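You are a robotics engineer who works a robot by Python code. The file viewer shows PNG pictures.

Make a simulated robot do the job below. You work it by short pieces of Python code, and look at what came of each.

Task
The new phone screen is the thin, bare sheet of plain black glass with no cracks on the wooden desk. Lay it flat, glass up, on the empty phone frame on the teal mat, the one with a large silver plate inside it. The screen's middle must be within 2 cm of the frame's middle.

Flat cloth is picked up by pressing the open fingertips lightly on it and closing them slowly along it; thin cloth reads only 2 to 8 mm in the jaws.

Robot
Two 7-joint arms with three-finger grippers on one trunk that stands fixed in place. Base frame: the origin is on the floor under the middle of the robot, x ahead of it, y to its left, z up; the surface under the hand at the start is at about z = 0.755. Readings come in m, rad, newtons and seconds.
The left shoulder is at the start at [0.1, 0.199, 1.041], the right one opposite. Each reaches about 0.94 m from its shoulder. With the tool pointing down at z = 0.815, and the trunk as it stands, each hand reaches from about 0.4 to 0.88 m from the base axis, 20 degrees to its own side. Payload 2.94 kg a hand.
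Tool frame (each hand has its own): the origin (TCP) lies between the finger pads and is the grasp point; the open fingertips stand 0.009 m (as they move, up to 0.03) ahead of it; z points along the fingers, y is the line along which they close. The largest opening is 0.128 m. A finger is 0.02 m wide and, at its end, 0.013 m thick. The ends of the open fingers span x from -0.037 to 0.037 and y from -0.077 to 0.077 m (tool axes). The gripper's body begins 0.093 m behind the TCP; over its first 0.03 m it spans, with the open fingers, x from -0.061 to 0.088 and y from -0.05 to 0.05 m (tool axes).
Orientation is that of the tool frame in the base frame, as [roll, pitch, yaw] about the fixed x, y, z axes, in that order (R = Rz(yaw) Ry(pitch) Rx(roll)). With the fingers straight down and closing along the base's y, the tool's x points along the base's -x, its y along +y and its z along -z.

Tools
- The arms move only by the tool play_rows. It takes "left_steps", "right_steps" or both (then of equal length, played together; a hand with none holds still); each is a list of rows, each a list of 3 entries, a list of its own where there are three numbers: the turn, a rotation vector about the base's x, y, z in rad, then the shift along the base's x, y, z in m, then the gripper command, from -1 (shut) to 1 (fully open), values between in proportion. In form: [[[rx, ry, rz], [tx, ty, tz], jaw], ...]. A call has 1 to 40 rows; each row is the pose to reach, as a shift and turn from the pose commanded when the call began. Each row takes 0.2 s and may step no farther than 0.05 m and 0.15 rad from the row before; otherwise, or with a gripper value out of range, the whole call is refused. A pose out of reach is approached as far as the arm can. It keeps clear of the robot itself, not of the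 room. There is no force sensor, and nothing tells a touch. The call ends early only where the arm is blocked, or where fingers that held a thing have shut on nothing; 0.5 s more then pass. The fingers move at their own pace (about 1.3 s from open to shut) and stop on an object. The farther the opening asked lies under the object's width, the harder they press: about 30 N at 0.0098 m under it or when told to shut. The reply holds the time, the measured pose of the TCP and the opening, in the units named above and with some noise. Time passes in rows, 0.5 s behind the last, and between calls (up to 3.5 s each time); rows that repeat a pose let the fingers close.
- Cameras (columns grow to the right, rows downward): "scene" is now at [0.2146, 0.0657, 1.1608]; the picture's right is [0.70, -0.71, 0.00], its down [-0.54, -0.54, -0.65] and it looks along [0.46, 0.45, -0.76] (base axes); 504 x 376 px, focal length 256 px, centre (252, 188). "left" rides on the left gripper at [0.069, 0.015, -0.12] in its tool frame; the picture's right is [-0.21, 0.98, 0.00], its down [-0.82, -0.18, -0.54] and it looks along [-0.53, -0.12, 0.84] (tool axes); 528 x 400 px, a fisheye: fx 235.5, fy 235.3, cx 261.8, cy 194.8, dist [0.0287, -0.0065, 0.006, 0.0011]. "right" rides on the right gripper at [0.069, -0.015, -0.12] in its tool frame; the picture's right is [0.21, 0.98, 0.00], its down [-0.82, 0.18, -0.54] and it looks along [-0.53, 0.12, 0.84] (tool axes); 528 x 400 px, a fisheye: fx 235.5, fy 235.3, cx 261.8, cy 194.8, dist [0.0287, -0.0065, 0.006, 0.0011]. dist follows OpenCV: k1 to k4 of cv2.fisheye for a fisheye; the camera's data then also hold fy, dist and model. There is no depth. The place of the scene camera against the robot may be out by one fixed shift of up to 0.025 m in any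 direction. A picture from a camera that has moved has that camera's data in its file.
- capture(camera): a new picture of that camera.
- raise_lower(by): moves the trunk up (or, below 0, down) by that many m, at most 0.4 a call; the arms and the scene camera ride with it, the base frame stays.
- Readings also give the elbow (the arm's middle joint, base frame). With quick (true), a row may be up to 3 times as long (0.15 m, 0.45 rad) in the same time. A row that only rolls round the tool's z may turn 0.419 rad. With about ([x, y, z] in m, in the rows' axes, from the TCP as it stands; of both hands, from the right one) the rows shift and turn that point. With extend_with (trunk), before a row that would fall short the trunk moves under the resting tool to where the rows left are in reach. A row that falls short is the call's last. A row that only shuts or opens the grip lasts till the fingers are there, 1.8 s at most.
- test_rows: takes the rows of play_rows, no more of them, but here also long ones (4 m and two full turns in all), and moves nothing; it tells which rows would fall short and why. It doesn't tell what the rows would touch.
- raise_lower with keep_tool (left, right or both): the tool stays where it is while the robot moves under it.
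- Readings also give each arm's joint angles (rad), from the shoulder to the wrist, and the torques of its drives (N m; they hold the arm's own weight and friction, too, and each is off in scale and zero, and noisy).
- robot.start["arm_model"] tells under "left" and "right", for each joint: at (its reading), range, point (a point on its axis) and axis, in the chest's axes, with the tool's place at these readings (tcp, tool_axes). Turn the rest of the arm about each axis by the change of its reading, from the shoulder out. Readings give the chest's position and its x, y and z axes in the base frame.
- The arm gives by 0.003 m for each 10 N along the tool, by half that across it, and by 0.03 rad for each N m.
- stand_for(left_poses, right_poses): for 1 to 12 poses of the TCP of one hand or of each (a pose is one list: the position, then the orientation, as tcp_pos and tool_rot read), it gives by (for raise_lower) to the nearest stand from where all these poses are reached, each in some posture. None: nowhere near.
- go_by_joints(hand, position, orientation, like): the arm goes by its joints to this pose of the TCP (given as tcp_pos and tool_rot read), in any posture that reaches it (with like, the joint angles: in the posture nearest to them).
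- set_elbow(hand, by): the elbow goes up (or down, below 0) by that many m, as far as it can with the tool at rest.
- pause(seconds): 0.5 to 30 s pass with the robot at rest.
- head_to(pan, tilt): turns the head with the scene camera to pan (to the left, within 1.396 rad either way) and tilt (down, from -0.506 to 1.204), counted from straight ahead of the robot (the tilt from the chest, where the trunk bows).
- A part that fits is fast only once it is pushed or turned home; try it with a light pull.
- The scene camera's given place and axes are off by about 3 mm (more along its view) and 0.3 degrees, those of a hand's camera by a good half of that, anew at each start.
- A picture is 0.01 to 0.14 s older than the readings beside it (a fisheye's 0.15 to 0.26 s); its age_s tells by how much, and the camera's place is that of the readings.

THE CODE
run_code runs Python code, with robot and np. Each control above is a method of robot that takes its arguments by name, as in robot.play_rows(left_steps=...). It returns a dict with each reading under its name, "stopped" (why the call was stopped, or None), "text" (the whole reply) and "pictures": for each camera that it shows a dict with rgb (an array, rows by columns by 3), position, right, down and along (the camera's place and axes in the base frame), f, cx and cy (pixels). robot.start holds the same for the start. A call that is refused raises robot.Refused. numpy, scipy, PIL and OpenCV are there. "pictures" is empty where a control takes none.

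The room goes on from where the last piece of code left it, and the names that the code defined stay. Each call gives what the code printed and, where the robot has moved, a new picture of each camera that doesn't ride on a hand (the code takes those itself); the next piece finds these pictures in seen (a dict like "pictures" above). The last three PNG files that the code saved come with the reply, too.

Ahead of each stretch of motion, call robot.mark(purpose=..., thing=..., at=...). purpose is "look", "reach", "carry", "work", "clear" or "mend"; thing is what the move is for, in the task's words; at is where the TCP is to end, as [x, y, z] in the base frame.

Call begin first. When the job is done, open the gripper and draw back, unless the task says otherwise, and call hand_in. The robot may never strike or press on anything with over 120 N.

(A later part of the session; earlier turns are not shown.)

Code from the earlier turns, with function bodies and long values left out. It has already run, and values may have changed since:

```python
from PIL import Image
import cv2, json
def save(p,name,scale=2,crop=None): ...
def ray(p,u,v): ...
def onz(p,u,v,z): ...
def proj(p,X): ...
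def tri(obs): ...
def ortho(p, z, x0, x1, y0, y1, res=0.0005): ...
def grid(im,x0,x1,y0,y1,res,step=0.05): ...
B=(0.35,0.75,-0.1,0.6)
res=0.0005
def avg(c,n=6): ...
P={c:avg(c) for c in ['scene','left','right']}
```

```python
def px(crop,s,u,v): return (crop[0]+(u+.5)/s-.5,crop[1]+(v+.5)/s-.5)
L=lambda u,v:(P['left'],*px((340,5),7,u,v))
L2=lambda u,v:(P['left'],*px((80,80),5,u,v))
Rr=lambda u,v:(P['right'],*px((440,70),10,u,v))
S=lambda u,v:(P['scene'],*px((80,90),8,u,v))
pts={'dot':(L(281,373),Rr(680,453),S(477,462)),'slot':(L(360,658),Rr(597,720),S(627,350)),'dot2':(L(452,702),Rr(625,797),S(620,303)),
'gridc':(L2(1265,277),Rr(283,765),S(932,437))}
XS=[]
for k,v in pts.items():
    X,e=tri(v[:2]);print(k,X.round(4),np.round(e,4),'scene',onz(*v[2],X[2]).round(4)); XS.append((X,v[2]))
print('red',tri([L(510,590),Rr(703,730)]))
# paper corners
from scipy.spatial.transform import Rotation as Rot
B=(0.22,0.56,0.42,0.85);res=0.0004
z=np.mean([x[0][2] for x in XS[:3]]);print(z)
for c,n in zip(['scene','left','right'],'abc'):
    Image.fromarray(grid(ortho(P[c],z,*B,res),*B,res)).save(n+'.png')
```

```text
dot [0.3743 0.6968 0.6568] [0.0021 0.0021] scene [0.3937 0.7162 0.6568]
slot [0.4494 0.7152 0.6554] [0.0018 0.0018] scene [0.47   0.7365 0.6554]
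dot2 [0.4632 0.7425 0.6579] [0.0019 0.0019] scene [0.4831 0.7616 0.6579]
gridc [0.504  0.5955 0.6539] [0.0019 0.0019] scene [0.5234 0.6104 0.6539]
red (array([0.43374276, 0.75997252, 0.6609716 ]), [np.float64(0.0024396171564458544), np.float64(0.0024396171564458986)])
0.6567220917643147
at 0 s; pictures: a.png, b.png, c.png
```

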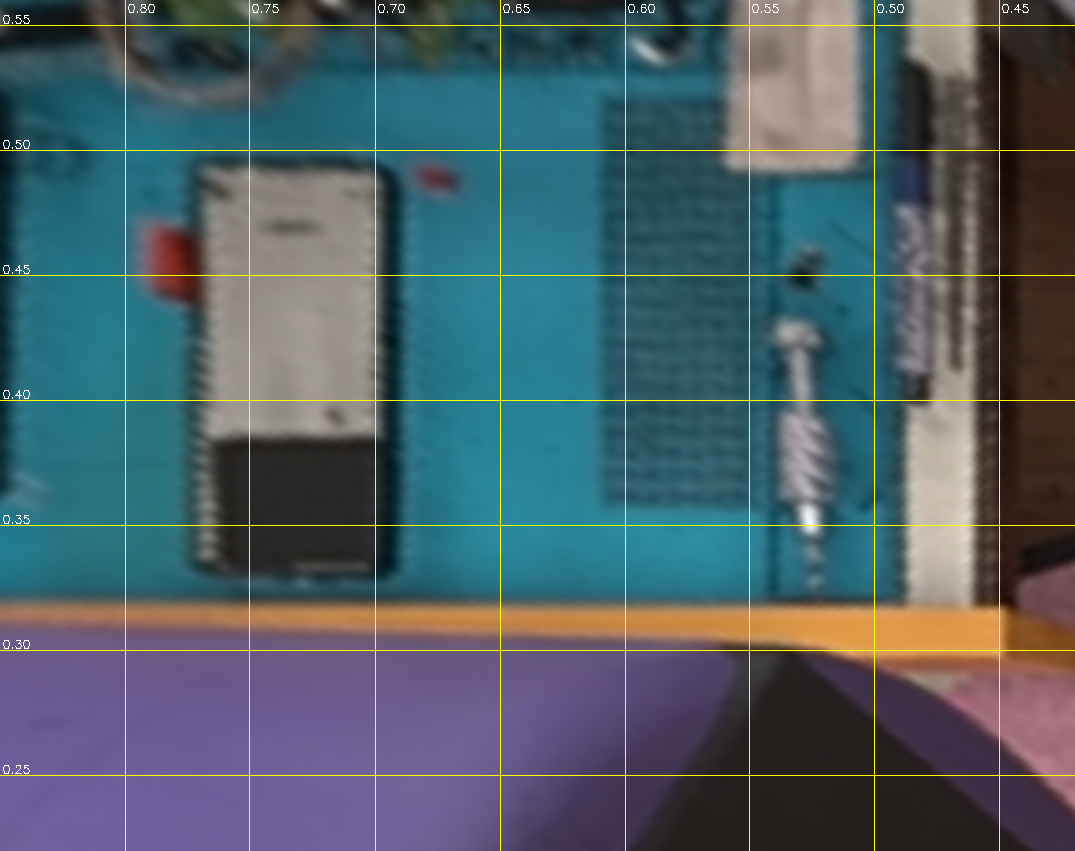

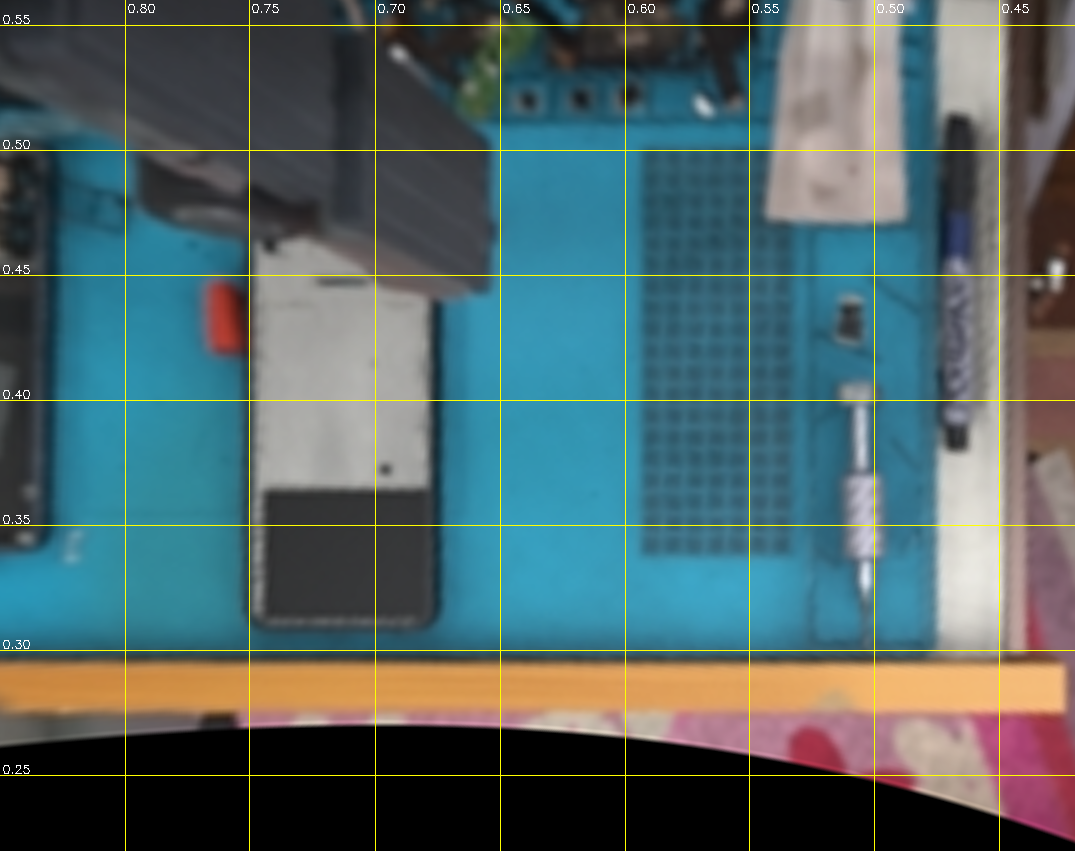

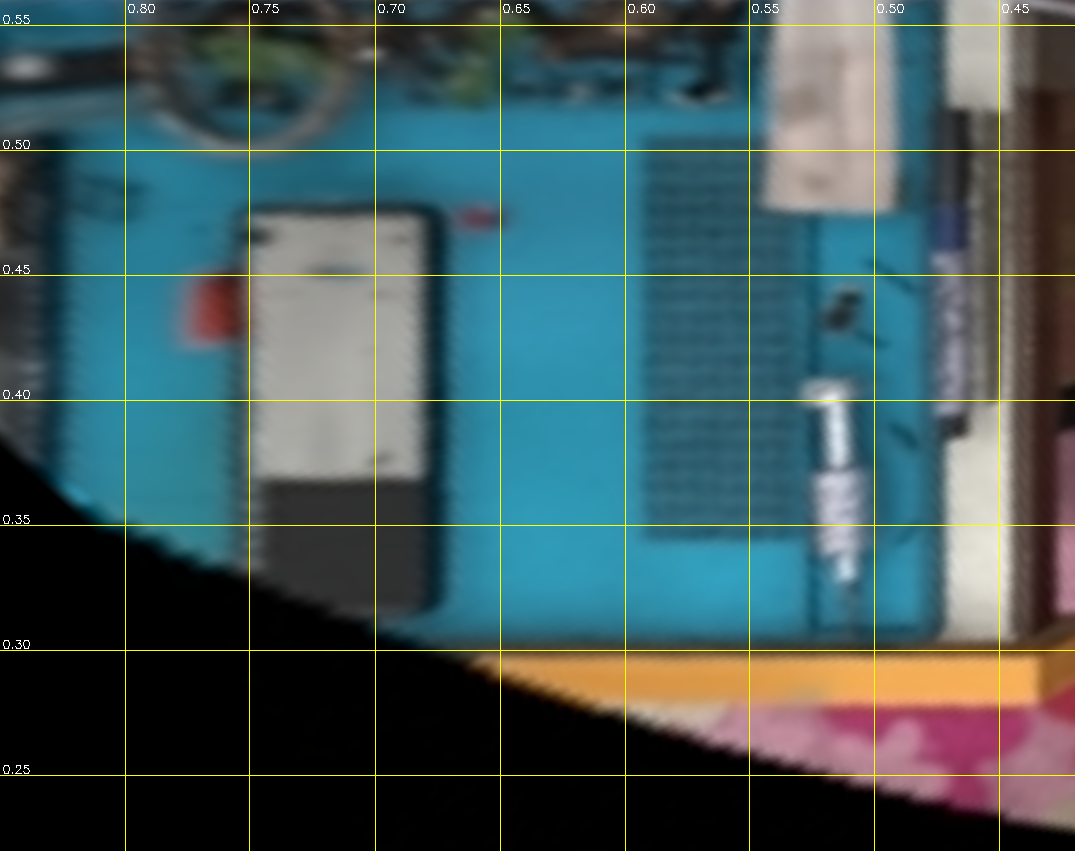

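```python
def Rdown(yaw): return Rot.from_euler('z',yaw)*Rot.from_matrix(np.diag([-1,1,-1.]))
cmd={'left':[np.array(robot.start['left_tcp_pos']),Rdown(0),1.0],'right':[np.array(robot.start['right_tcp_pos']),Rdown(0),1.0]}
jaw=lambda g: g/0.064-1
def ease(t): return t*t*(3-2*t)
def rows(hand,pos,R=None,j=None,n=10):
    p0,R0,j0=cmd[hand]; R=R0 if R is None else R; j=j0 if j is None else j
    rv=(R*R0.inv()).as_rotvec(); out=[]
    for i in range(1,n+1):
        s=ease(i/n); out.append([(rv*s).tolist(),((np.array(pos)-p0)*s).tolist(),float(j0+(j-j0)*s)])
    return out
def play(left=None,right=None,**k):
    a={}
    if left: a['left_steps']=left
    if right: a['right_steps']=right
    r=robot.play_rows(**a,**k)
    for h,rw in (('left',left),('right',right)):
        if rw: cmd[h]=[cmd[h][0]+np.array(rw[-1][1]),Rot.from_rotvec(rw[-1][0])*cmd[h][1],rw[-1][2]]
    print('stopped',r['stopped'],'cmd',cmd['left'][0].round(4),'meas',r['left_tcp_pos'],r['left_tool_rot'],r['left_finger_gap'],r['left_joint torques'])
    return r
print('bottle',onz(P['scene'],206,90,0.755))
print(tri([(P['left'],*px((80,80),5,533,878)),(P['right'],*px((270,95),8,733,775))]))
print(tri([(P['left'],*px((80,80),5,135,712)),(P['right'],*px((270,95),8,308,120))]))
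for u,v in [(308,120),(115,445),(738,775)]: print(onz(P['right'],*px((270,95),8,u,v),0.756))
yawg=np.radians(-104.5)
l=rows('left',[0.595,0.229,0.825],Rdown(yawg),jaw(0.09),20)
r_=rows('right',[0.52,-0.08,0.967],n=12); r_+= [r_[-1]]*8
print(robot.test_rows(left_steps=l,right_steps=r_)['text'])
print(robot.test_rows(left_steps=l)['text'])
e=lambda y:Rdown(y).as_euler('xyz').tolist()
print(robot.stand_for(left_poses=[[0.595,0.229,0.78]+e(yawg),[0.378,0.714,0.685]+e(0),[0.378,0.714,0.85]+e(0)])['text'])
```

```text
bottle [0.63902348 0.68497488 0.755     ]
(array([0.64628589, 0.28134039, 0.75371728]), [np.float64(0.0025483855980939353), np.float64(0.0025483855980942436)])
(array([0.53700601, 0.14712591, 0.75271503]), [np.float64(0.0016211858979548641), np.float64(0.001621185897954777)])
[0.53803202 0.1469248  0.756     ]
[0.6066746  0.12917502 0.756     ]
[0.64758531 0.28268549 0.756     ]
left hand would fall short: row 14, 15, 16, 17, 18, 19, 20 (row 14: the arm would meet the robot's body; short by 0.022 m and 0.122 rad; another posture of the arm reaches the last pose; with extend_with the robot looks for a place from which the rows are in reach)
left hand would fall short: row 14, 15, 16, 17, 18, 19, 20 (row 14: the arm would meet the robot's body; short by 0.022 m and 0.122 rad; another posture of the arm reaches the last pose; with extend_with the robot looks for a place from which the rows are in reach)
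by: 0.0
at 0 s; pictures: scene
```

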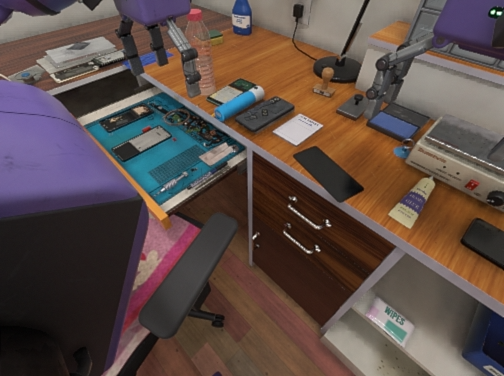

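```python
print(np.round(cmd['left'][0]+l[13][1],3))
for y in [0.40,0.35,0.30,0.229]:
  for yw in [-104.5,75.5,0]:
    print(y,yw,robot.test_rows(left_steps=rows('left',[0.595,y,0.825],Rdown(np.radians(yw)),jaw(0.09),20))['text'][:200])
for t in [[0.52,-0.08,0.967],[0.5,-0.15,0.967]]:
    print(robot.test_rows(right_steps=rows('right',t,n=12))['text'])
```

```text
[0.557 0.284 0.849]
0.4 -104.5 left hand would fall short: row 16, 17, 18, 19, 20 (row 16: the arm would meet the robot's body; short by 0.012 m and 0.087 rad; another posture of the arm reaches the last pose; with extend_with the 
0.4 75.5 left hand would fall short: row 16, 17, 18, 19, 20 (row 16: the arm would meet the robot's body; short by 0.011 m and 0.07 rad; another posture of the arm reaches the last pose; with extend_with the r
0.4 0 left hand would fall short: row 16, 17, 18, 19, 20 (row 16: the arm would meet the robot's body; short by 0.012 m and 0.0 rad; another posture of the arm reaches the last pose; with extend_with the ro
0.35 -104.5 left hand would fall short: row 16, 17, 18, 19, 20 (row 16: the arm would meet the robot's body; short by 0.013 m and 0.087 rad; another posture of the arm reaches the last pose; with extend_with the 
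0.35 75.5 left hand would fall short: row 16, 17, 18, 19, 20 (row 16: the arm would meet the robot's body; short by 0.013 m and 0.07 rad; another posture of the arm reaches the last pose; with extend_with the r
0.35 0 left hand would fall short: row 16, 17, 18, 19, 20 (row 16: the arm would meet the robot's body; short by 0.013 m and 0.0 rad; another posture of the arm reaches the last pose; with extend_with the ro
0.3 -104.5 left hand would fall short: row 15, 16, 17, 18, 19, 20 (row 15: the arm would meet the robot's body; short by 0.016 m and 0.105 rad; another posture of the arm reaches the last pose; with extend_with 
0.3 75.5 left hand would fall short: row 15, 16, 17, 18, 19, 20 (row 15: the arm would meet the robot's body; short by 0.016 m and 0.087 rad; another posture of the arm reaches the last pose; with extend_with 
0.3 0 left hand would fall short: row 15, 16, 17, 18, 19, 20 (row 15: the arm would meet the robot's body; short by 0.016 m and 0.0 rad; another posture of the arm reaches the last pose; with extend_with th
0.229 -104.5 left hand would fall short: row 14, 15, 16, 17, 18, 19, 20 (row 14: the arm would meet the robot's body; short by 0.022 m and 0.122 rad; another posture of the arm reaches the last pose; with extend_w
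0.229 75.5 left hand would fall short: row 14, 15, 16, 17, 18, 19, 20 (row 14: the arm would meet the robot's body; short by 0.022 m and 0.087 rad; another posture of the arm reaches the last pose; with extend_w
0.229 0 left hand would fall short: row 14, 15, 16, 17, 18, 19, 20 (row 14: the arm would meet the robot's body; short by 0.022 m and 0.0 rad; another posture of the arm reaches the last pose; with extend_wit
every row is in reach
every row is in reach
at 0 s; pictures: scene
```

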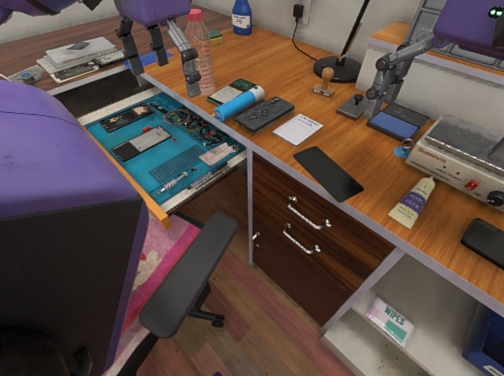

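```python
from scipy.optimize import least_squares
AM=robot.start['arm_model']; Cp=np.array(robot.start['chest position']); CA=np.array(robot.start['chest axes']).T
def fk(h,q):
    m=AM[h]; R=np.eye(3); t=np.zeros(3); pts=[]
    for i in range(7):
        p=np.array(m['point'][i]); pts.append(Cp+CA@(R@p+t))
        Ri=Rot.from_rotvec(np.array(m['axis'][i])*(q[i]-m['at'][i])).as_matrix()
        t=R@(p-Ri@p)+t; R=R@Ri
    return Cp+CA@(R@np.array(m['tcp'])+t), CA@R@np.array(m['tool_axes']).T, pts
q0=np.array(robot.start['left_joint angles']); print(fk('left',q0))
rg=np.array(AM['left']['range'])
def ik(pos,R,qs,w=1e-3,h='left'):
    def f(q):
        p,M,_=fk(h,q); return np.r_[p-pos,0.3*(Rot.from_matrix(M)*R.inv()).as_rotvec(),w*(q-qs)]
    s=least_squares(f,np.clip(qs,rg[:,0]+1e-3,rg[:,1]-1e-3),bounds=(rg[:,0],rg[:,1])); return s.x,np.linalg.norm(s.fun[:6])
q=q0
for rw in l:
    q,e_=ik(cmd['left'][0]+rw[1],Rot.from_rotvec(rw[0])*cmd['left'][1],q); print(q.round(2),round(e_,4),fk('left',q)[2][3].round(3))
for t in [[0.595,0.229,0.935],[0.45,0.229,0.85],[0.5,0.229,0.82],[0.595,0.48,0.85],[0.595,0.229,0.79],[0.378,0.714,0.685]]:
    print(t,robot.test_rows(left_steps=rows('left',t,n=20))['text'])
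```

```text
(array([0.41866849, 0.4830601 , 0.93414427]), array([[-9.99960376e-01, -5.06004558e-04, -1.66507333e-03],
       [-4.84934896e-04,  9.99999793e-01, -5.28921127e-04],
       [ 1.66530041e-03, -4.88142618e-04, -9.99960349e-01]]), [array([0.09874112, 0.126796  , 1.041522  ]), array([0.100565  , 0.19969599, 1.04029198]), array([0.09963838, 0.30859447, 1.03221646]), array([0.12547091, 0.56399619, 1.02668364]), array([0.22630748, 0.5582007 , 1.07510978]), array([0.41910108, 0.48320979, 1.17211957]), array([0.41900432, 0.48317524, 1.11718066])])
[ 0.11  1.51  0.98  1.95  1.67 -2.    0.37] 0.0 [0.127 0.564 1.028]
[ 0.11  1.52  0.96  1.96  1.68 -1.99  0.34] 0.0 [0.13  0.564 1.031]
[ 0.12  1.54  0.93  1.96  1.69 -1.96  0.31] 0.0 [0.134 0.564 1.035]
[ 0.12  1.57  0.89  1.97  1.7  -1.92  0.26] 0.0 [0.14  0.563 1.042]
[ 0.13  1.6   0.84  1.98  1.71 -1.87  0.19] 0.0 [0.148 0.562 1.052]
[ 0.14  1.65  0.79  1.98  1.73 -1.81  0.12] 0.0 [0.158 0.56  1.065]
[ 0.15  1.71  0.72  1.99  1.75 -1.73  0.03] 0.0 [0.17  0.556 1.083]
[ 0.14  1.79  0.66  1.98  1.79 -1.63 -0.07] 0.0 [0.183 0.549 1.107]
[ 0.11  1.89  0.61  1.97  1.83 -1.52 -0.18] 0.0 [0.199 0.539 1.134]
[ 0.06  1.99  0.59  1.96  1.88 -1.41 -0.3 ] 0.0 [0.218 0.524 1.161]
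[-0.01  2.09  0.6   1.94  1.92 -1.32 -0.42] 0.0 [0.238 0.506 1.183]
[-0.08  2.18  0.62  1.91  1.96 -1.25 -0.54] 0.0 [0.258 0.489 1.198]
[-0.15  2.26  0.65  1.88  1.99 -1.19 -0.65] 0.0 [0.278 0.471 1.207]
[-0.2   2.32  0.68  1.85  2.01 -1.15 -0.76] 0.0 [0.295 0.455 1.213]
[-0.25  2.37  0.71  1.82  2.03 -1.12 -0.86] 0.0 [0.31  0.441 1.215]
[-0.29  2.42  0.73  1.79  2.04 -1.1  -0.94] 0.0 [0.323 0.429 1.215]
[-0.33  2.46  0.75  1.77  2.05 -1.09 -1.01] 0.0 [0.334 0.418 1.214]
[-0.35  2.48  0.77  1.75  2.06 -1.08 -1.07] 0.0 [0.341 0.411 1.213]
[-0.37  2.5   0.78  1.73  2.06 -1.07 -1.1 ] 0.0 [0.346 0.406 1.212]
[-0.37  2.51  0.78  1.73  2.06 -1.07 -1.12] 0.0 [0.348 0.404 1.211]
[0.595, 0.229, 0.935] left hand would fall short: row 17, 18, 19, 20 (row 17: the arm would meet the robot's body; short by 0.007 m and 0.0 rad; the last pose is in reach with the trunk moved by -0.05 m; with extend_with the robot looks for a place from which the rows are in reach)
[0.45, 0.229, 0.85] every row is in reach
[0.5, 0.229, 0.82] left hand would fall short: row 16, 19, 20 (row 16: the arm would meet the robot's body; short by 0.015 m and 0.0 rad; another posture of the arm reaches the last pose; with extend_with the robot looks for a place from which the rows are in reach)
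[0.595, 0.48, 0.85] left hand would fall short: row 15, 17, 18, 19, 20 (row 15: the arm would meet the robot's body; short by 0.009 m and 0.0 rad; another posture of the arm reaches the last pose; with extend_with the robot looks for a place from which the rows are in reach)
[0.595, 0.229, 0.79] left hand would fall short: row 11, 13, 14, 15, 16, 17, 18, 19, 20 (row 11: the arm would meet the robot's body; short by 0.008 m and 0.0 rad; another posture of the arm reaches the last pose; with extend_with the robot looks for a place from which the rows are in reach)
[0.378, 0.714, 0.685] every row is in reach
at 0 s; pictures: scene
```

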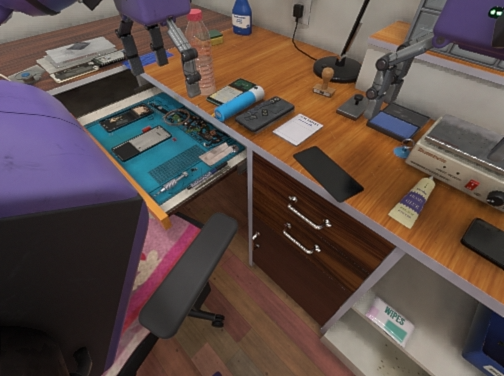

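```python
def ikz(pos,R,qs,ez):
    def f(q):
        p,M,pt=fk('left',q); return np.r_[p-pos,0.3*(Rot.from_matrix(M)*R.inv()).as_rotvec(),0.1*(pt[3][2]-ez),1e-4*(q-qs)]
    s=least_squares(f,np.clip(qs,rg[:,0]+1e-3,rg[:,1]-1e-3),bounds=(rg[:,0],rg[:,1])); return s.x,np.linalg.norm(s.fun[:6])
H=np.array([0.585,0.26,0.86])
for ez in [0.95,1.0,1.04,1.08]:
    q,e_=ikz(H,Rdown(yawg),np.array([1.5,0.8,-0.5,1.7,1.6,-1.6,-0.6]),ez)
    print('ez',ez,q.round(2),round(e_,4),fk('left',q)[2][3].round(3))
    for s in np.linspace(0,1,6):
        p,M,pt=fk('left',q0+(q-q0)*s); print('    ',p.round(3),M[:,2].round(2),pt[3].round(2))
    qq=q
    for t,yw in [([0.595,0.229,0.78],yawg),([0.55,0.3,0.85],yawg*0.8),([0.45,0.5,0.85],yawg*.4),([0.378,0.714,0.78],0),([0.378,0.714,0.685],0)]:
        qq,e_=ik(np.array(t),Rdown(yw),qq); print('   ->',qq.round(2),round(e_,4),fk('left',qq)[2][3].round(3))
```

```text
ez 0.95 [ 1.4   1.21 -0.35  1.87  1.42 -2.01 -0.99] 0.0001 [0.356 0.466 0.96 ]
     [0.419 0.483 0.934] [-0. -0. -1.] [0.13 0.56 1.03]
     [0.445 0.462 0.899] [-0.01 -0.06 -1.  ] [0.16 0.56 0.99]
     [0.48  0.425 0.87 ] [-0.02 -0.1  -1.  ] [0.2  0.55 0.96]
     [0.517 0.375 0.854] [-0.03 -0.1  -0.99] [0.25 0.53 0.94]
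     [0.553 0.318 0.85 ] [-0.03 -0.07 -1.  ] [0.3  0.5  0.94]
     [0.585 0.26  0.86 ] [ 0. -0. -1.] [0.36 0.47 0.96]
   -> [ 1.33  1.11 -0.45  1.85  1.27 -1.89 -0.98] 0.0 [0.358 0.449 0.92 ]
   -> [ 1.2   1.32 -0.21  1.96  1.46 -1.96 -0.67] 0.0 [0.309 0.501 0.963]
   -> [ 0.37  1.34  0.67  1.9   1.41 -2.01 -0.46] 0.0 [0.146 0.552 0.951]
   -> [ 0.18  1.25  0.87  1.36  1.17 -1.85 -0.43] 0.0 [0.094 0.551 0.939]
   -> [ 0.24  1.15  0.72  1.3   1.09 -1.69 -0.47] 0.0 [0.092 0.536 0.898]
ez 1.0 [ 1.48  1.32 -0.53  1.87  1.51 -1.87 -0.97] 0.0 [0.349 0.481 1.   ]
     [0.419 0.483 0.934] [-0. -0. -1.] [0.13 0.56 1.03]
     [0.452 0.453 0.899] [-0.01 -0.06 -1.  ] [0.16 0.56 1.  ]
     [0.489 0.41  0.873] [-0.02 -0.1  -0.99] [0.2  0.55 0.98]
     [0.525 0.36  0.858] [-0.03 -0.1  -0.99] [0.25 0.53 0.97]
     [0.557 0.308 0.854] [-0.03 -0.07 -1.  ] [0.3  0.51 0.98]
     [0.585 0.26  0.86 ] [-0. -0. -1.] [0.35 0.48 1.  ]
   -> [ 1.42  1.22 -0.62  1.85  1.37 -1.77 -0.95] 0.0 [0.359 0.463 0.958]
   -> [ 1.32  1.49 -0.45  1.97  1.58 -1.77 -0.65] 0.0 [0.299 0.516 1.022]
   -> [ 0.37  1.34  0.67  1.9   1.41 -2.01 -0.46] 0.0 [0.146 0.552 0.951]
   -> [ 0.18  1.25  0.87  1.36  1.17 -1.85 -0.43] 0.0 [0.094 0.551 0.939]
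   -> [ 0.24  1.15  0.72  1.3   1.09 -1.69 -0.47] 0.0 [0.092 0.536 0.898]
ez 1.04 [ 1.62  1.42 -0.74  1.88  1.59 -1.74 -0.97] 0.0 [0.344 0.489 1.04 ]
     [0.419 0.483 0.934] [-0. -0. -1.] [0.13 0.56 1.03]
     [0.459 0.443 0.898] [-0.01 -0.07 -1.  ] [0.17 0.56 1.  ]
     [0.498 0.394 0.873] [-0.02 -0.11 -0.99] [0.21 0.55 0.99]
     [0.533 0.342 0.86 ] [-0.03 -0.11 -0.99] [0.26 0.53 0.99]
     [0.561 0.296 0.856] [-0.02 -0.07 -1.  ] [0.31 0.51 1.01]
     [0.585 0.26  0.86 ] [-0. -0. -1.] [0.34 0.49 1.04]
   -> [ 1.54  1.31 -0.82  1.86  1.45 -1.64 -0.93] 0.0 [0.361 0.471 0.998]
   -> [ 1.51  1.6  -0.73  1.98  1.65 -1.63 -0.66] 0.0 [0.294 0.518 1.066]
   -> [ 1.47  2.2  -1.14  1.94  1.93 -1.21 -0.56] 0.0 [0.132 0.526 1.197]
   -> [ 1.38  2.15 -1.53  1.39  2.25 -1.01 -0.57] 0.0 [0.143 0.533 1.179]
   -> [ 1.31  1.99 -1.64  1.33  2.33 -0.82 -0.62] 0.0 [0.18  0.543 1.136]
ez 1.08 [ 1.82  1.5  -1.03  1.89  1.67 -1.62 -0.98] 0.0 [0.339 0.49  1.08 ]
     [0.419 0.483 0.934] [-0. -0. -1.] [0.13 0.56 1.03]
     [0.466 0.431 0.896] [-0.01 -0.08 -1.  ] [0.17 0.56 1.01]
     [0.507 0.374 0.872] [-0.02 -0.12 -0.99] [0.23 0.54 1.  ]
     [0.54  0.321 0.86 ] [-0.03 -0.11 -0.99] [0.27 0.53 1.01]
     [0.566 0.281 0.856] [-0.02 -0.07 -1.  ] [0.31 0.51 1.04]
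     [0.585 0.26  0.86 ] [-0. -0. -1.] [0.34 0.49 1.08]
   -> [ 1.73  1.38 -1.09  1.87  1.54 -1.5  -0.92] 0.0 [0.364 0.473 1.042]
   -> [ 1.75  1.66 -1.04  1.99  1.7  -1.53 -0.67] 0.0 [0.291 0.516 1.098]
   -> [ 1.69  2.18 -1.3   1.95  1.88 -1.27 -0.54] 0.0 [0.127 0.533 1.18 ]
   -> [ 1.59  2.15 -1.67  1.39  2.16 -1.05 -0.54] 0.0 [0.133 0.537 1.169]
   -> [ 1.5   1.99 -1.82  1.33  2.3  -0.83 -0.61] 0.0 [0.177 0.544 1.134]
at 0 s; pictures: none, as the robot has not moved
```

```python
robot.mark(purpose='clear',thing='room for the left hand at the new phone screen',at=[0.54,-0.04,0.967])
r=play(right=rows('right',[0.54,-0.04,0.967],n=6))
H=np.array([0.593,0.232,0.855])
qh,e_=ikz(H,Rdown(yawg),np.array([1.48,1.32,-0.53,1.87,1.51,-1.87,-0.97]),0.99);print(qh,e_)
robot.mark(purpose='reach',thing='new phone screen',at=H.tolist())
r=robot.go_by_joints(hand='left',position=H.tolist(),orientation=e(yawg),like=qh.tolist())
print(r['text'])
cmd['left']=[H.copy(),Rdown(yawg),1.0]
P1=avg('left');save(P1,'a.png',2.5)
B=(0.50,0.70,0.08,0.40);res=0.00025
Image.fromarray(grid(ortho(P1,0.756,*B,res),*B,res)).save('b.png')
```

```text
stopped None cmd [0.4189 0.482  0.9349] meas [0.4189, 0.4818, 0.9349] [-3.141, -0.001, -3.142] 0.1279 [5.42, 18.06, 9.6, -0.95, -0.06, -0.11, 0.01]
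[ 1.52875761  1.25137176 -0.56394864  1.85953953  1.47863311 -1.89110268
 -0.92664779] 6.275402491547796e-09
Traceback (most recent call last):
  File "code10", line 7, in <module>
    r=robot.go_by_joints(hand='left',position=H.tolist(),orientation=e(yawg),like=qh.tolist())
Refused: it found no way there; nothing moved
at 2 s; pictures: scene
```

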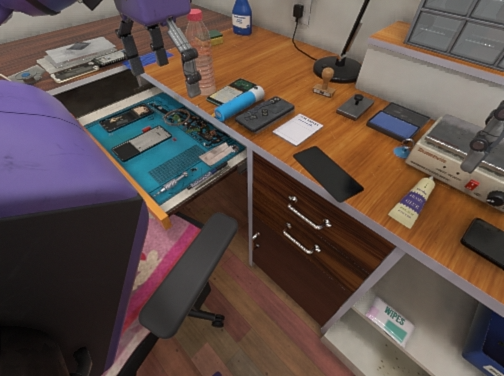

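```python
from scipy.special import comb
def bez(hand,ctrl,R=None,j=None,n=20,rs=None):
    p0,R0,j0=cmd[hand]; R=R0 if R is None else R; j=j0 if j is None else j
    C=np.array([p0]+list(ctrl)); k=len(C)-1; rv=(R*R0.inv()).as_rotvec(); out=[]
    for i in range(1,n+1):
        s=ease(i/n); p=sum(comb(k,a)*s**a*(1-s)**(k-a)*C[a] for a in range(k+1))
        sr=s if rs is None else rs(i/n)
        out.append([(rv*sr).tolist(),(p-p0).tolist(),float(j0+(j-j0)*s)])
    return out
print(cmd['left'][0], r['left_joint angles'])
H=np.array([0.593,0.232,0.83])
for c in [[H],[[0.42,0.3,0.85],H],[[0.40,0.2,0.85],H],[[0.42,0.45,0.80],H],[[0.42,0.48,0.8],[0.42,0.25,0.8],H],[[0.55,0.48,0.93],H],[[0.42,0.23,0.935],H]]:
    print(np.round(c,2).tolist(),robot.test_rows(left_steps=bez('left',c,Rdown(yawg),jaw(0.09),20))['text'][:260])
```

```text
[0.4189 0.482  0.9349] [0.105, 1.504, 0.988, 1.946, 1.669, -2.009, 0.37]
[[0.59, 0.23, 0.83]] left hand would fall short: row 15, 16, 17, 18, 19, 20 (row 15: the arm would meet the robot's body; short by 0.019 m and 0.105 rad; another posture of the arm reaches the last pose; with extend_with the robot looks for a place from which the rows are in reach
[[0.42, 0.3, 0.85], [0.59, 0.23, 0.83]] left hand would fall short: row 15, 16, 17, 18, 19, 20 (row 15: the arm would meet the robot's body; short by 0.02 m and 0.105 rad; another posture of the arm reaches the last pose; with extend_with the robot looks for a place from which the rows are in reach)
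[[0.4, 0.2, 0.85], [0.59, 0.23, 0.83]] left hand would fall short: row 14, 15, 16, 17, 18, 19, 20 (row 14: the arm would meet the robot's body; short by 0.017 m and 0.105 rad; another posture of the arm reaches the last pose; with extend_with the robot looks for a place from which the rows are in r
[[0.42, 0.45, 0.8], [0.59, 0.23, 0.83]] left hand would fall short: row 15, 16, 17, 18, 19, 20 (row 15: the arm would meet the robot's body; short by 0.008 m and 0.035 rad; another posture of the arm reaches the last pose; with extend_with the robot looks for a place from which the rows are in reach
[[0.42, 0.48, 0.8], [0.42, 0.25, 0.8], [0.59, 0.23, 0.83]] left hand would fall short: row 15, 16, 17, 18, 19, 20 (row 15: the arm would meet the robot's body; short by 0.025 m and 0.105 rad; another posture of the arm reaches the last pose; with extend_with the robot looks for a place from which the rows are in reach
[[0.55, 0.48, 0.93], [0.59, 0.23, 0.83]] left hand would fall short: row 15, 16, 17, 18, 19, 20 (row 15: the arm would meet the robot's body; short by 0.027 m and 0.105 rad; another posture of the arm reaches the last pose; with extend_with the robot looks for a place from which the rows are in reach
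[[0.42, 0.23, 0.94], [0.59, 0.23, 0.83]] left hand would fall short: row 15, 16, 17, 18, 19, 20 (row 15: the arm would meet the robot's body; short by 0.02 m and 0.105 rad; another posture of the arm reaches the last pose; with extend_with the robot looks for a place from which the rows are in reach)
at 2 s; pictures: scene
```

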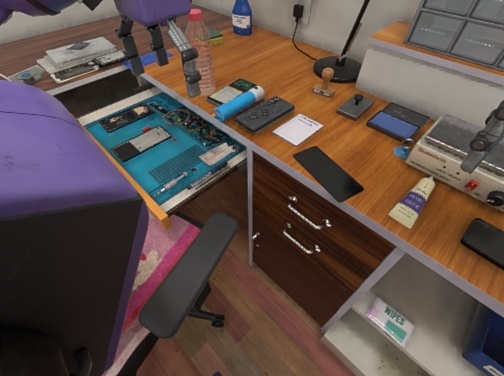

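```python
H=np.array([0.593,0.232,0.85])
robot.mark(purpose='reach',thing='new phone screen',at=H.tolist())
ok=False
for ez in [1.02,1.05,1.08]:
    qh,e_=ikz(H,Rdown(yawg),np.array([1.48,1.32,-0.53,1.87,1.51,-1.87,-0.97]),ez);print(qh.round(2),e_)
    try:
        r=robot.go_by_joints(hand='left',position=H.tolist(),orientation=e(yawg),like=qh.tolist()); ok=True; break
    except robot.Refused as ex: print(ex)
if ok:
    print(r['text'])
    cmd['left']=[H.copy(),Rdown(yawg),1.0]
    P1=avg('left');save(P1,'a.png',2.5)
    B=(0.50,0.70,0.08,0.40);res=0.00025
    Image.fromarray(grid(ortho(P1,0.756,*B,res),*B,res)).save('b.png')
print(e(yawg))
```

```text
[ 1.62  1.33 -0.73  1.87  1.54 -1.78 -0.92] 1.2862163426009919e-08
it found no way there; nothing moved
[ 1.74  1.39 -0.91  1.87  1.6  -1.68 -0.92] 2.396174245425808e-08
it found no way there; nothing moved
[ 1.89  1.44 -1.12  1.88  1.66 -1.59 -0.93] 3.7306838648985374e-08
it found no way there; nothing moved
[-3.1415926535897927, 0.0, 1.317723585255719]
at 2 s; pictures: scene
```

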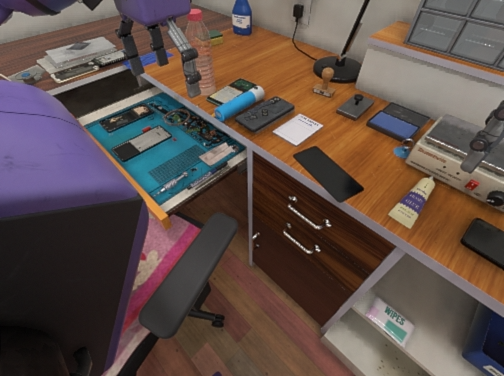

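```python
l=rows('left',[0.45,0.437,0.905],Rdown(np.radians(-20)),jaw(0.09),5)
print(robot.test_rows(left_steps=l)['text'])
r=play(l);print(r['left_joint angles'],r['left_elbow'])
Pm=avg('left',4)
ok=False
for ez in [1.0,1.04,1.08]:
    qh,e_=ikz(H,Rdown(yawg),np.array([1.48,1.32,-0.53,1.87,1.51,-1.87,-0.97]),ez);print(qh.round(2),e_)
    try:
        r=robot.go_by_joints(hand='left',position=H.tolist(),orientation=e(yawg),like=qh.tolist()); ok=True; break
    except robot.Refused as ex: print(ex)
if ok:
    print(r['text'])
    cmd['left']=[H.copy(),Rdown(yawg),jaw(0.09)]
    P1=avg('left');save(P1,'a.png',2.5)
    B=(0.50,0.70,0.08,0.40);res=0.00025
    Image.fromarray(grid(ortho(P1,0.756,*B,res),*B,res)).save('b.png')
```

```text
every row is in reach
stopped None cmd [0.45  0.437 0.905] meas [0.4492, 0.4377, 0.9059] [3.141, -0.006, 2.795] 0.0901 [7.13, 15.74, 10.7, -1.39, -0.04, -0.15, 0.0]
[0.098, 1.616, 0.827, 1.986, 1.707, -1.82, 0.136] [0.149, 0.5607, 1.058]
[ 1.55  1.28 -0.63  1.86  1.5  -1.84 -0.92] 7.663689881648535e-09
it found no way there; nothing moved
[ 1.69  1.37 -0.85  1.87  1.58 -1.71 -0.92] 1.972206068095747e-08
it found no way there; nothing moved
[ 1.89  1.44 -1.12  1.88  1.66 -1.59 -0.93] 3.7306838648985374e-08
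it found no way there; nothing moved
at 3 s; pictures: scene
```

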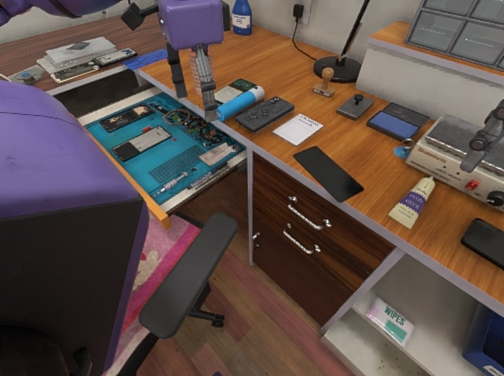

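```python
import re
qc=np.array(r['left_joint angles'])
def probe(t,yw=-20,n=30):
    p0=cmd['left'][0]; rv=(Rdown(np.radians(yw))*cmd['left'][1].inv()).as_rotvec()
    l=[[(rv*i/n).tolist(),((np.array(t)-p0)*i/n).tolist(),cmd['left'][2]] for i in range(1,n+1)]
    tx=robot.test_rows(left_steps=l)['text']; m=re.search(r'\(row (\d+): ([^;]*)',tx)
    k=int(m.group(1)) if m else n
    q=qc
    for rw in l[:k]: q,e_=ik(p0+rw[1],Rot.from_rotvec(rw[0])*cmd['left'][1],q)
    print(t,'FAIL '+m.group(2) if m else 'ok',k,(p0+l[k-1][1]).round(3),q.round(2),fk('left',q)[2][3].round(3),tx.split(';')[2] if m else '')
for t in [[0.593,0.232,0.85],[0.593,0.232,0.935],[0.45,0.229,0.85],[0.5,0.229,0.8],[0.65,0.48,0.85],[0.7,0.44,0.95],[0.6,0.6,0.8],[0.45,0.437,0.65],[0.4,0.1,0.9],[0.378,0.714,0.685]]: probe(t)
```

```text
[0.593, 0.232, 0.85] FAIL the arm would meet the robot's body 20 [0.545 0.3   0.868] [-0.11  2.25  0.64  1.88  2.   -1.22  0.3 ] [0.274 0.472 1.211]  another posture of the arm reaches the last pose
[0.593, 0.232, 0.935] FAIL the arm would meet the robot's body 28 [0.583 0.246 0.933] [-0.12  2.43  0.76  1.72  2.15 -1.3   0.3 ] [0.306 0.423 1.243]  the last pose is in reach with the trunk moved by -0.05 m
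[0.45, 0.229, 0.85] ok 30 [0.45  0.229 0.85 ] [-0.03  2.21  0.65  2.26  1.89 -1.17  0.67] [0.261 0.48  1.21 ] 
[0.5, 0.229, 0.8] ok 30 [0.5   0.229 0.8  ] [-0.21  2.38  0.63  2.09  1.9  -0.97  0.59] [0.308 0.44  1.219] 
[0.65, 0.48, 0.85] ok 30 [0.65 0.48 0.85] [-0.46  2.39  0.61  1.13  2.29 -1.23 -0.39] [0.328 0.445 1.182] 
[0.7, 0.44, 0.95] FAIL the arm would meet the robot's body 19 [0.608 0.439 0.934] [-0.14  2.24  0.63  1.38  2.1  -1.42 -0.16] [0.275 0.474 1.206]  another posture of the arm reaches the last pose
[0.6, 0.6, 0.8] ok 30 [0.6 0.6 0.8] [-0.59  2.29  0.5   0.97  2.42 -1.15 -0.69] [0.309 0.474 1.153] 
[0.45, 0.437, 0.65] ok 30 [0.45  0.437 0.65 ] [ 0.29  1.52 -0.01  1.95  1.35 -1.26  0.14] [0.155 0.559 0.996] 
[0.4, 0.1, 0.9] ok 30 [0.4 0.1 0.9] [-0.01  2.52  0.9   2.34  2.12 -1.09  0.98] [0.301 0.391 1.278] 
[0.378, 0.714, 0.685] ok 30 [0.378 0.714 0.685] [ 0.06  1.3   0.59  1.29  1.35 -1.49 -0.75] [0.082 0.555 0.956]
at 3 s; pictures: scene
```

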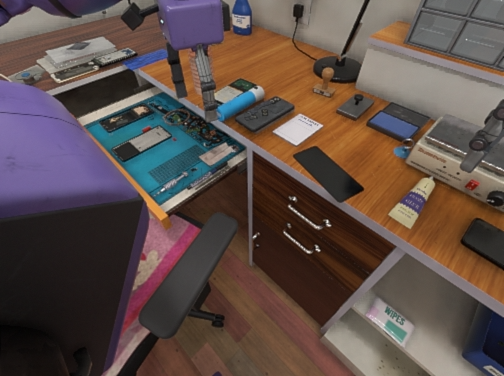

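```python
import time
G=np.array([0.593,0.232,0.80])
t0=time.time()
for c in [[G],[[0.45,0.25,0.8],G],[[0.45,0.40,0.78],G],[[0.5,0.229,0.81],G],[[0.62,0.45,0.82],G],[[0.40,0.3,0.8],G],[[0.45,0.43,0.8],[0.45,0.23,0.8],G],[[0.45,0.2,0.9],[0.59,0.23,0.9],G]]:
  for n in (12,20,36):
    tx=robot.test_rows(left_steps=bez('left',c,Rdown(yawg),None,n))['text']
    m=re.search(r'\((row \d+): ([^;]*);([^;]*);([^;]*)',tx)
    print(np.round(c,2).tolist(),n,m.groups() if m else tx)
print(time.time()-t0)
```

```text
[[0.59, 0.23, 0.8]] 12 every row is in reach
[[0.59, 0.23, 0.8]] 20 every row is in reach
[[0.59, 0.23, 0.8]] 36 every row is in reach
[[0.45, 0.25, 0.8], [0.59, 0.23, 0.8]] 12 every row is in reach
[[0.45, 0.25, 0.8], [0.59, 0.23, 0.8]] 20 every row is in reach
[[0.45, 0.25, 0.8], [0.59, 0.23, 0.8]] 36 every row is in reach
[[0.45, 0.4, 0.78], [0.59, 0.23, 0.8]] 12 every row is in reach
[[0.45, 0.4, 0.78], [0.59, 0.23, 0.8]] 20 every row is in reach
[[0.45, 0.4, 0.78], [0.59, 0.23, 0.8]] 36 every row is in reach
[[0.5, 0.23, 0.81], [0.59, 0.23, 0.8]] 12 every row is in reach
[[0.5, 0.23, 0.81], [0.59, 0.23, 0.8]] 20 every row is in reach
[[0.5, 0.23, 0.81], [0.59, 0.23, 0.8]] 36 every row is in reach
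[[0.62, 0.45, 0.82], [0.59, 0.23, 0.8]] 12 every row is in reach
[[0.62, 0.45, 0.82], [0.59, 0.23, 0.8]] 20 every row is in reach
[[0.62, 0.45, 0.82], [0.59, 0.23, 0.8]] 36 every row is in reach
[[0.4, 0.3, 0.8], [0.59, 0.23, 0.8]] 12 every row is in reach
[[0.4, 0.3, 0.8], [0.59, 0.23, 0.8]] 20 every row is in reach
[[0.4, 0.3, 0.8], [0.59, 0.23, 0.8]] 36 every row is in reach
[[0.45, 0.43, 0.8], [0.45, 0.23, 0.8], [0.59, 0.23, 0.8]] 12 every row is in reach
[[0.45, 0.43, 0.8], [0.45, 0.23, 0.8], [0.59, 0.23, 0.8]] 20 every row is in reach
[[0.45, 0.43, 0.8], [0.45, 0.23, 0.8], [0.59, 0.23, 0.8]] 36 every row is in reach
[[0.45, 0.2, 0.9], [0.59, 0.23, 0.9], [0.59, 0.23, 0.8]] 12 ('row 7', "the arm would meet the robot's body", ' short by 0.015 m and 0.087 rad', ' another posture of the arm reaches the last pose')
[[0.45, 0.2, 0.9], [0.59, 0.23, 0.9], [0.59, 0.23, 0.8]] 20 ('row 11', "the arm would meet the robot's body", ' short by 0.008 m and 0.052 rad', ' another posture of the arm reaches the last pose')
[[0.45, 0.2, 0.9], [0.59, 0.23, 0.9], [0.59, 0.23, 0.8]] 36 ('row 20', "the arm would meet the robot's body", ' short by 0.01 m and 0.052 rad', ' another posture of the arm reaches the last pose')
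8.069233417510986
at 3 s; pictures: scene
```

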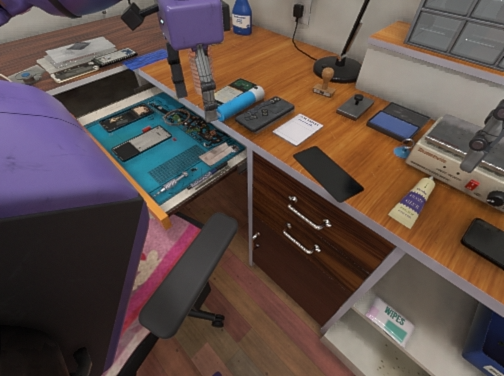

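```python
def way(hand,W):
    p0,R0,j0=cmd[hand]
    return [[(Rdown(y)*R0.inv()).as_rotvec().tolist(),(np.array(p)-p0).tolist(),j0] for p,y in W]
for z in [0.80,0.81,0.82]:
    W=[([0.593,0.232,z],yawg),([0.593,0.232,0.775],yawg),([0.585,0.235,0.81],yawg),([0.48,0.38,0.83],yawg*.7),([0.378,0.714,0.76],0),([0.378,0.714,0.685],0),([0.378,0.714,0.82],0)]
    print(z,robot.test_rows(left_steps=way('left',W))['text'])
save(P['left'],'a.png',5,(130,70,430,270)); save(Pm,'b.png',5,(130,70,430,270))
```

```text
0.8 every row is in reach
0.81 every row is in reach
0.82 left hand would fall short: row 1 (row 1: the arm would meet the robot's body; short by 0.009 m and 0.052 rad; another posture of the arm reaches the last pose; with extend_with the robot looks for a place from which the rows are in reach)
at 3 s; pictures: scene, a.png, b.png
```

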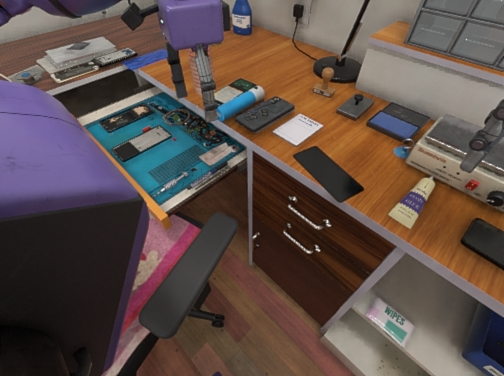

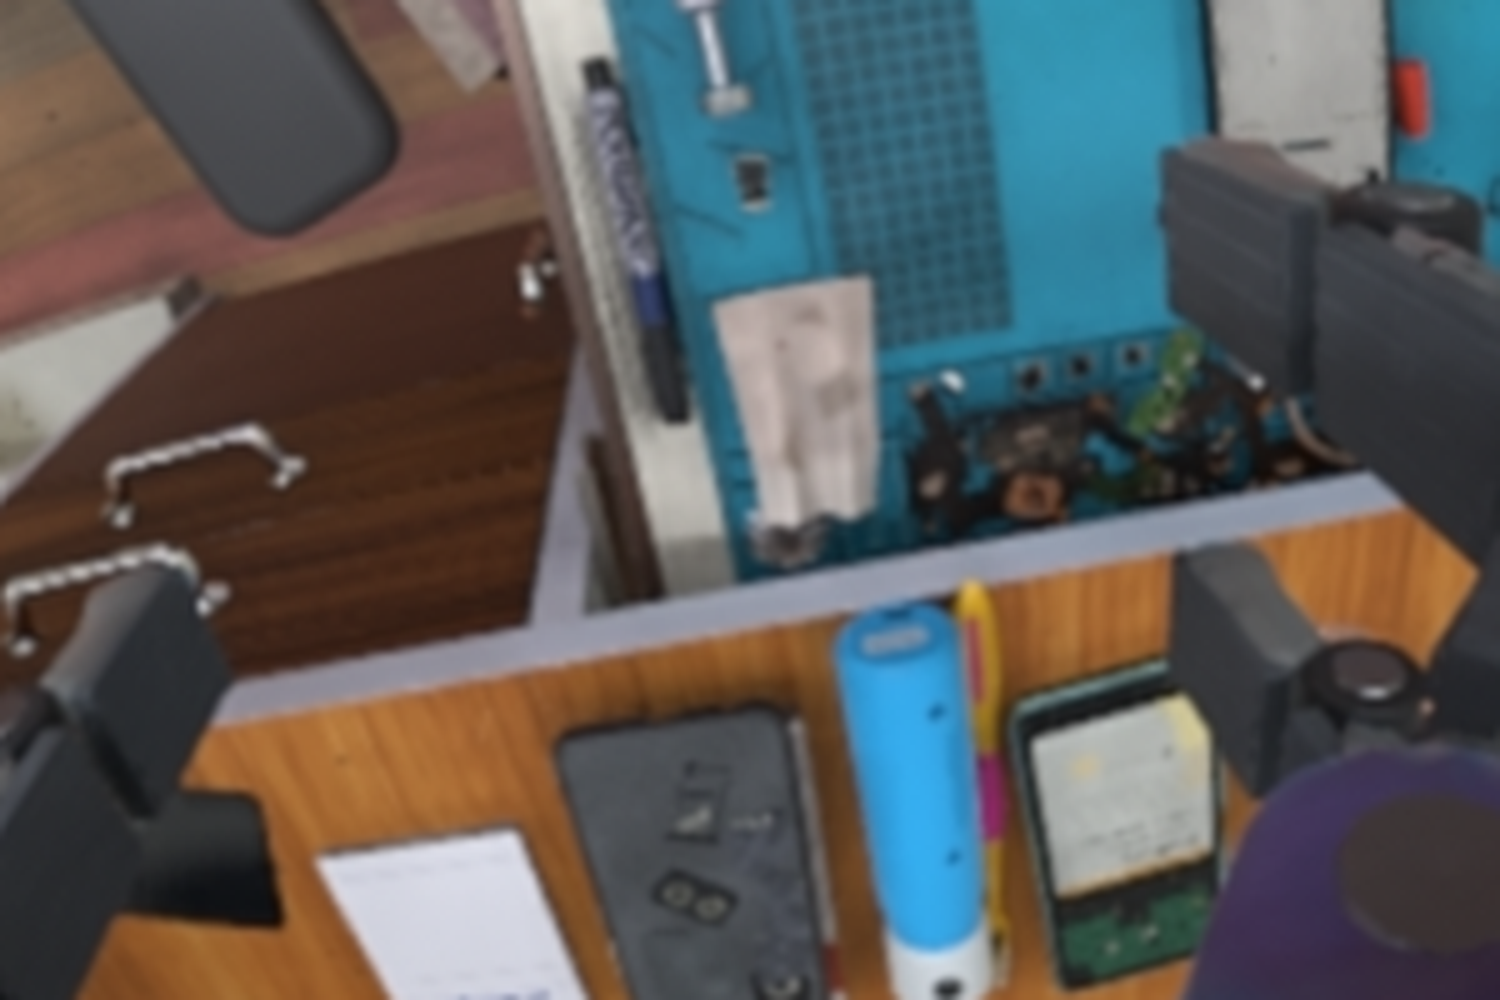

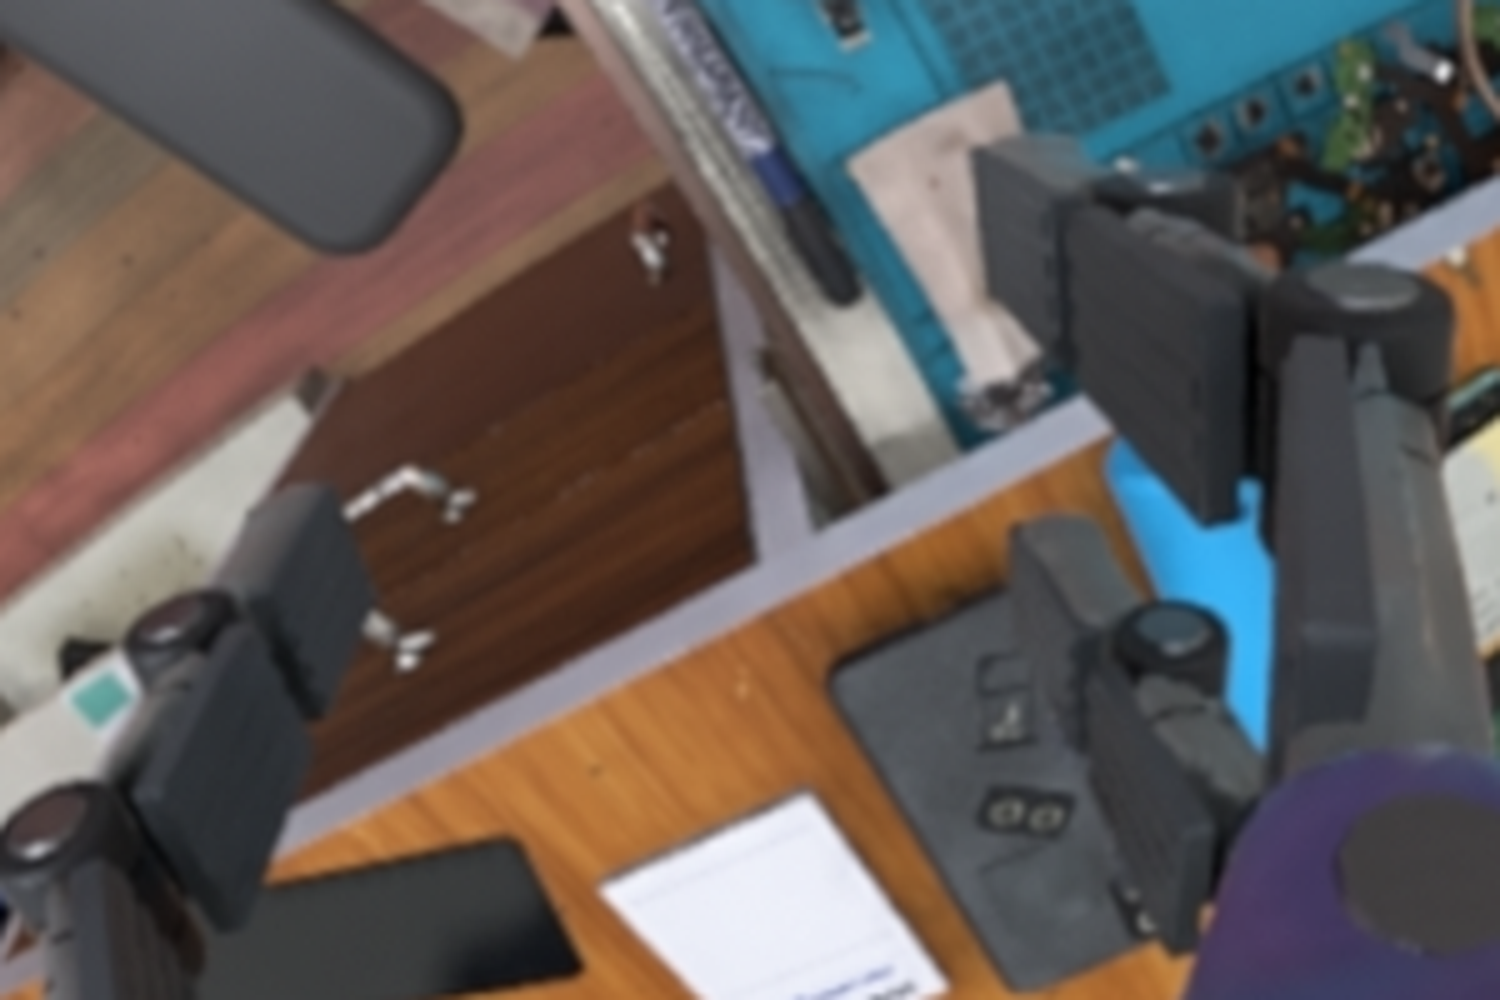

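```python
def toolcam(p,pos,R):
    q=dict(p); Ri=R.inv()
    q['position']=Ri.apply(np.array(p['position'])-pos)
    for k in ['right','down','along']: q[k]=Ri.apply(p[k])
    return q
TC=toolcam(P['left'],np.array(robot.start['left_tcp_pos']),Rot.from_euler('xyz',robot.start['left_tool_rot']))
print(TC['position'])
def onax(p,u,v,ax,val):
    o,d=ray(p,u,v); return o+d*(val-o[ax])/d[ax]
for nm,pts in (('open',[(1162,152,0.037),(1175,555,-0.017),(185,570,0.01),(232,680,-0.01)]),('0.09',[(973,150,0.037),(1012,527,-0.017),(332,487,0.01),(377,597,-0.01)])):
    for u,v,x in pts: print(nm,onax(TC,*px((130,70),5,u,v),0,x).round(4))
G=np.array([0.594,0.230,0.803])
l=bez('left',[[0.50,0.33,0.82],G],Rdown(yawg),None,16)
tx=robot.test_rows(left_steps=l)['text'];print(tx)
if tx.startswith('every'):
    robot.mark(purpose='reach',thing='new phone screen',at=G.tolist())
    r=play(l);print(r['left_joint angles'],r['left_elbow'],r['chest position'])
    P1=avg('left');save(P1,'a.png',2.5)
    B=(0.50,0.70,0.08,0.40);res=0.00025
    Image.fromarray(grid(ortho(P1,0.756,*B,res),*B,res)).save('b.png')
```

```text
[ 0.07052617  0.01440006 -0.12023809]
open [0.037  0.0699 0.019 ]
open [-0.017   0.0676  0.0126]
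open [ 0.01   -0.0651  0.0121]
open [-0.01   -0.0673  0.0144]
0.09 [0.037  0.0494 0.0349]
0.09 [-0.017   0.048   0.0279]
0.09 [ 0.01   -0.047   0.0288]
0.09 [-0.01   -0.0474  0.0306]
every row is in reach
stopped None cmd [0.594 0.23  0.803] meas [0.5928, 0.2315, 0.8029] [3.138, -0.002, 1.318] 0.0901 [20.57, 12.69, 10.27, 1.0, -0.02, -0.1, -0.04]
[1.405, 1.194, -0.527, 1.862, 1.368, -1.852, -0.951] [0.361, 0.4558, 0.9544] [0.0827, 0.0012, 1.0531]
at 7 s; pictures: scene, a.png, b.png
```

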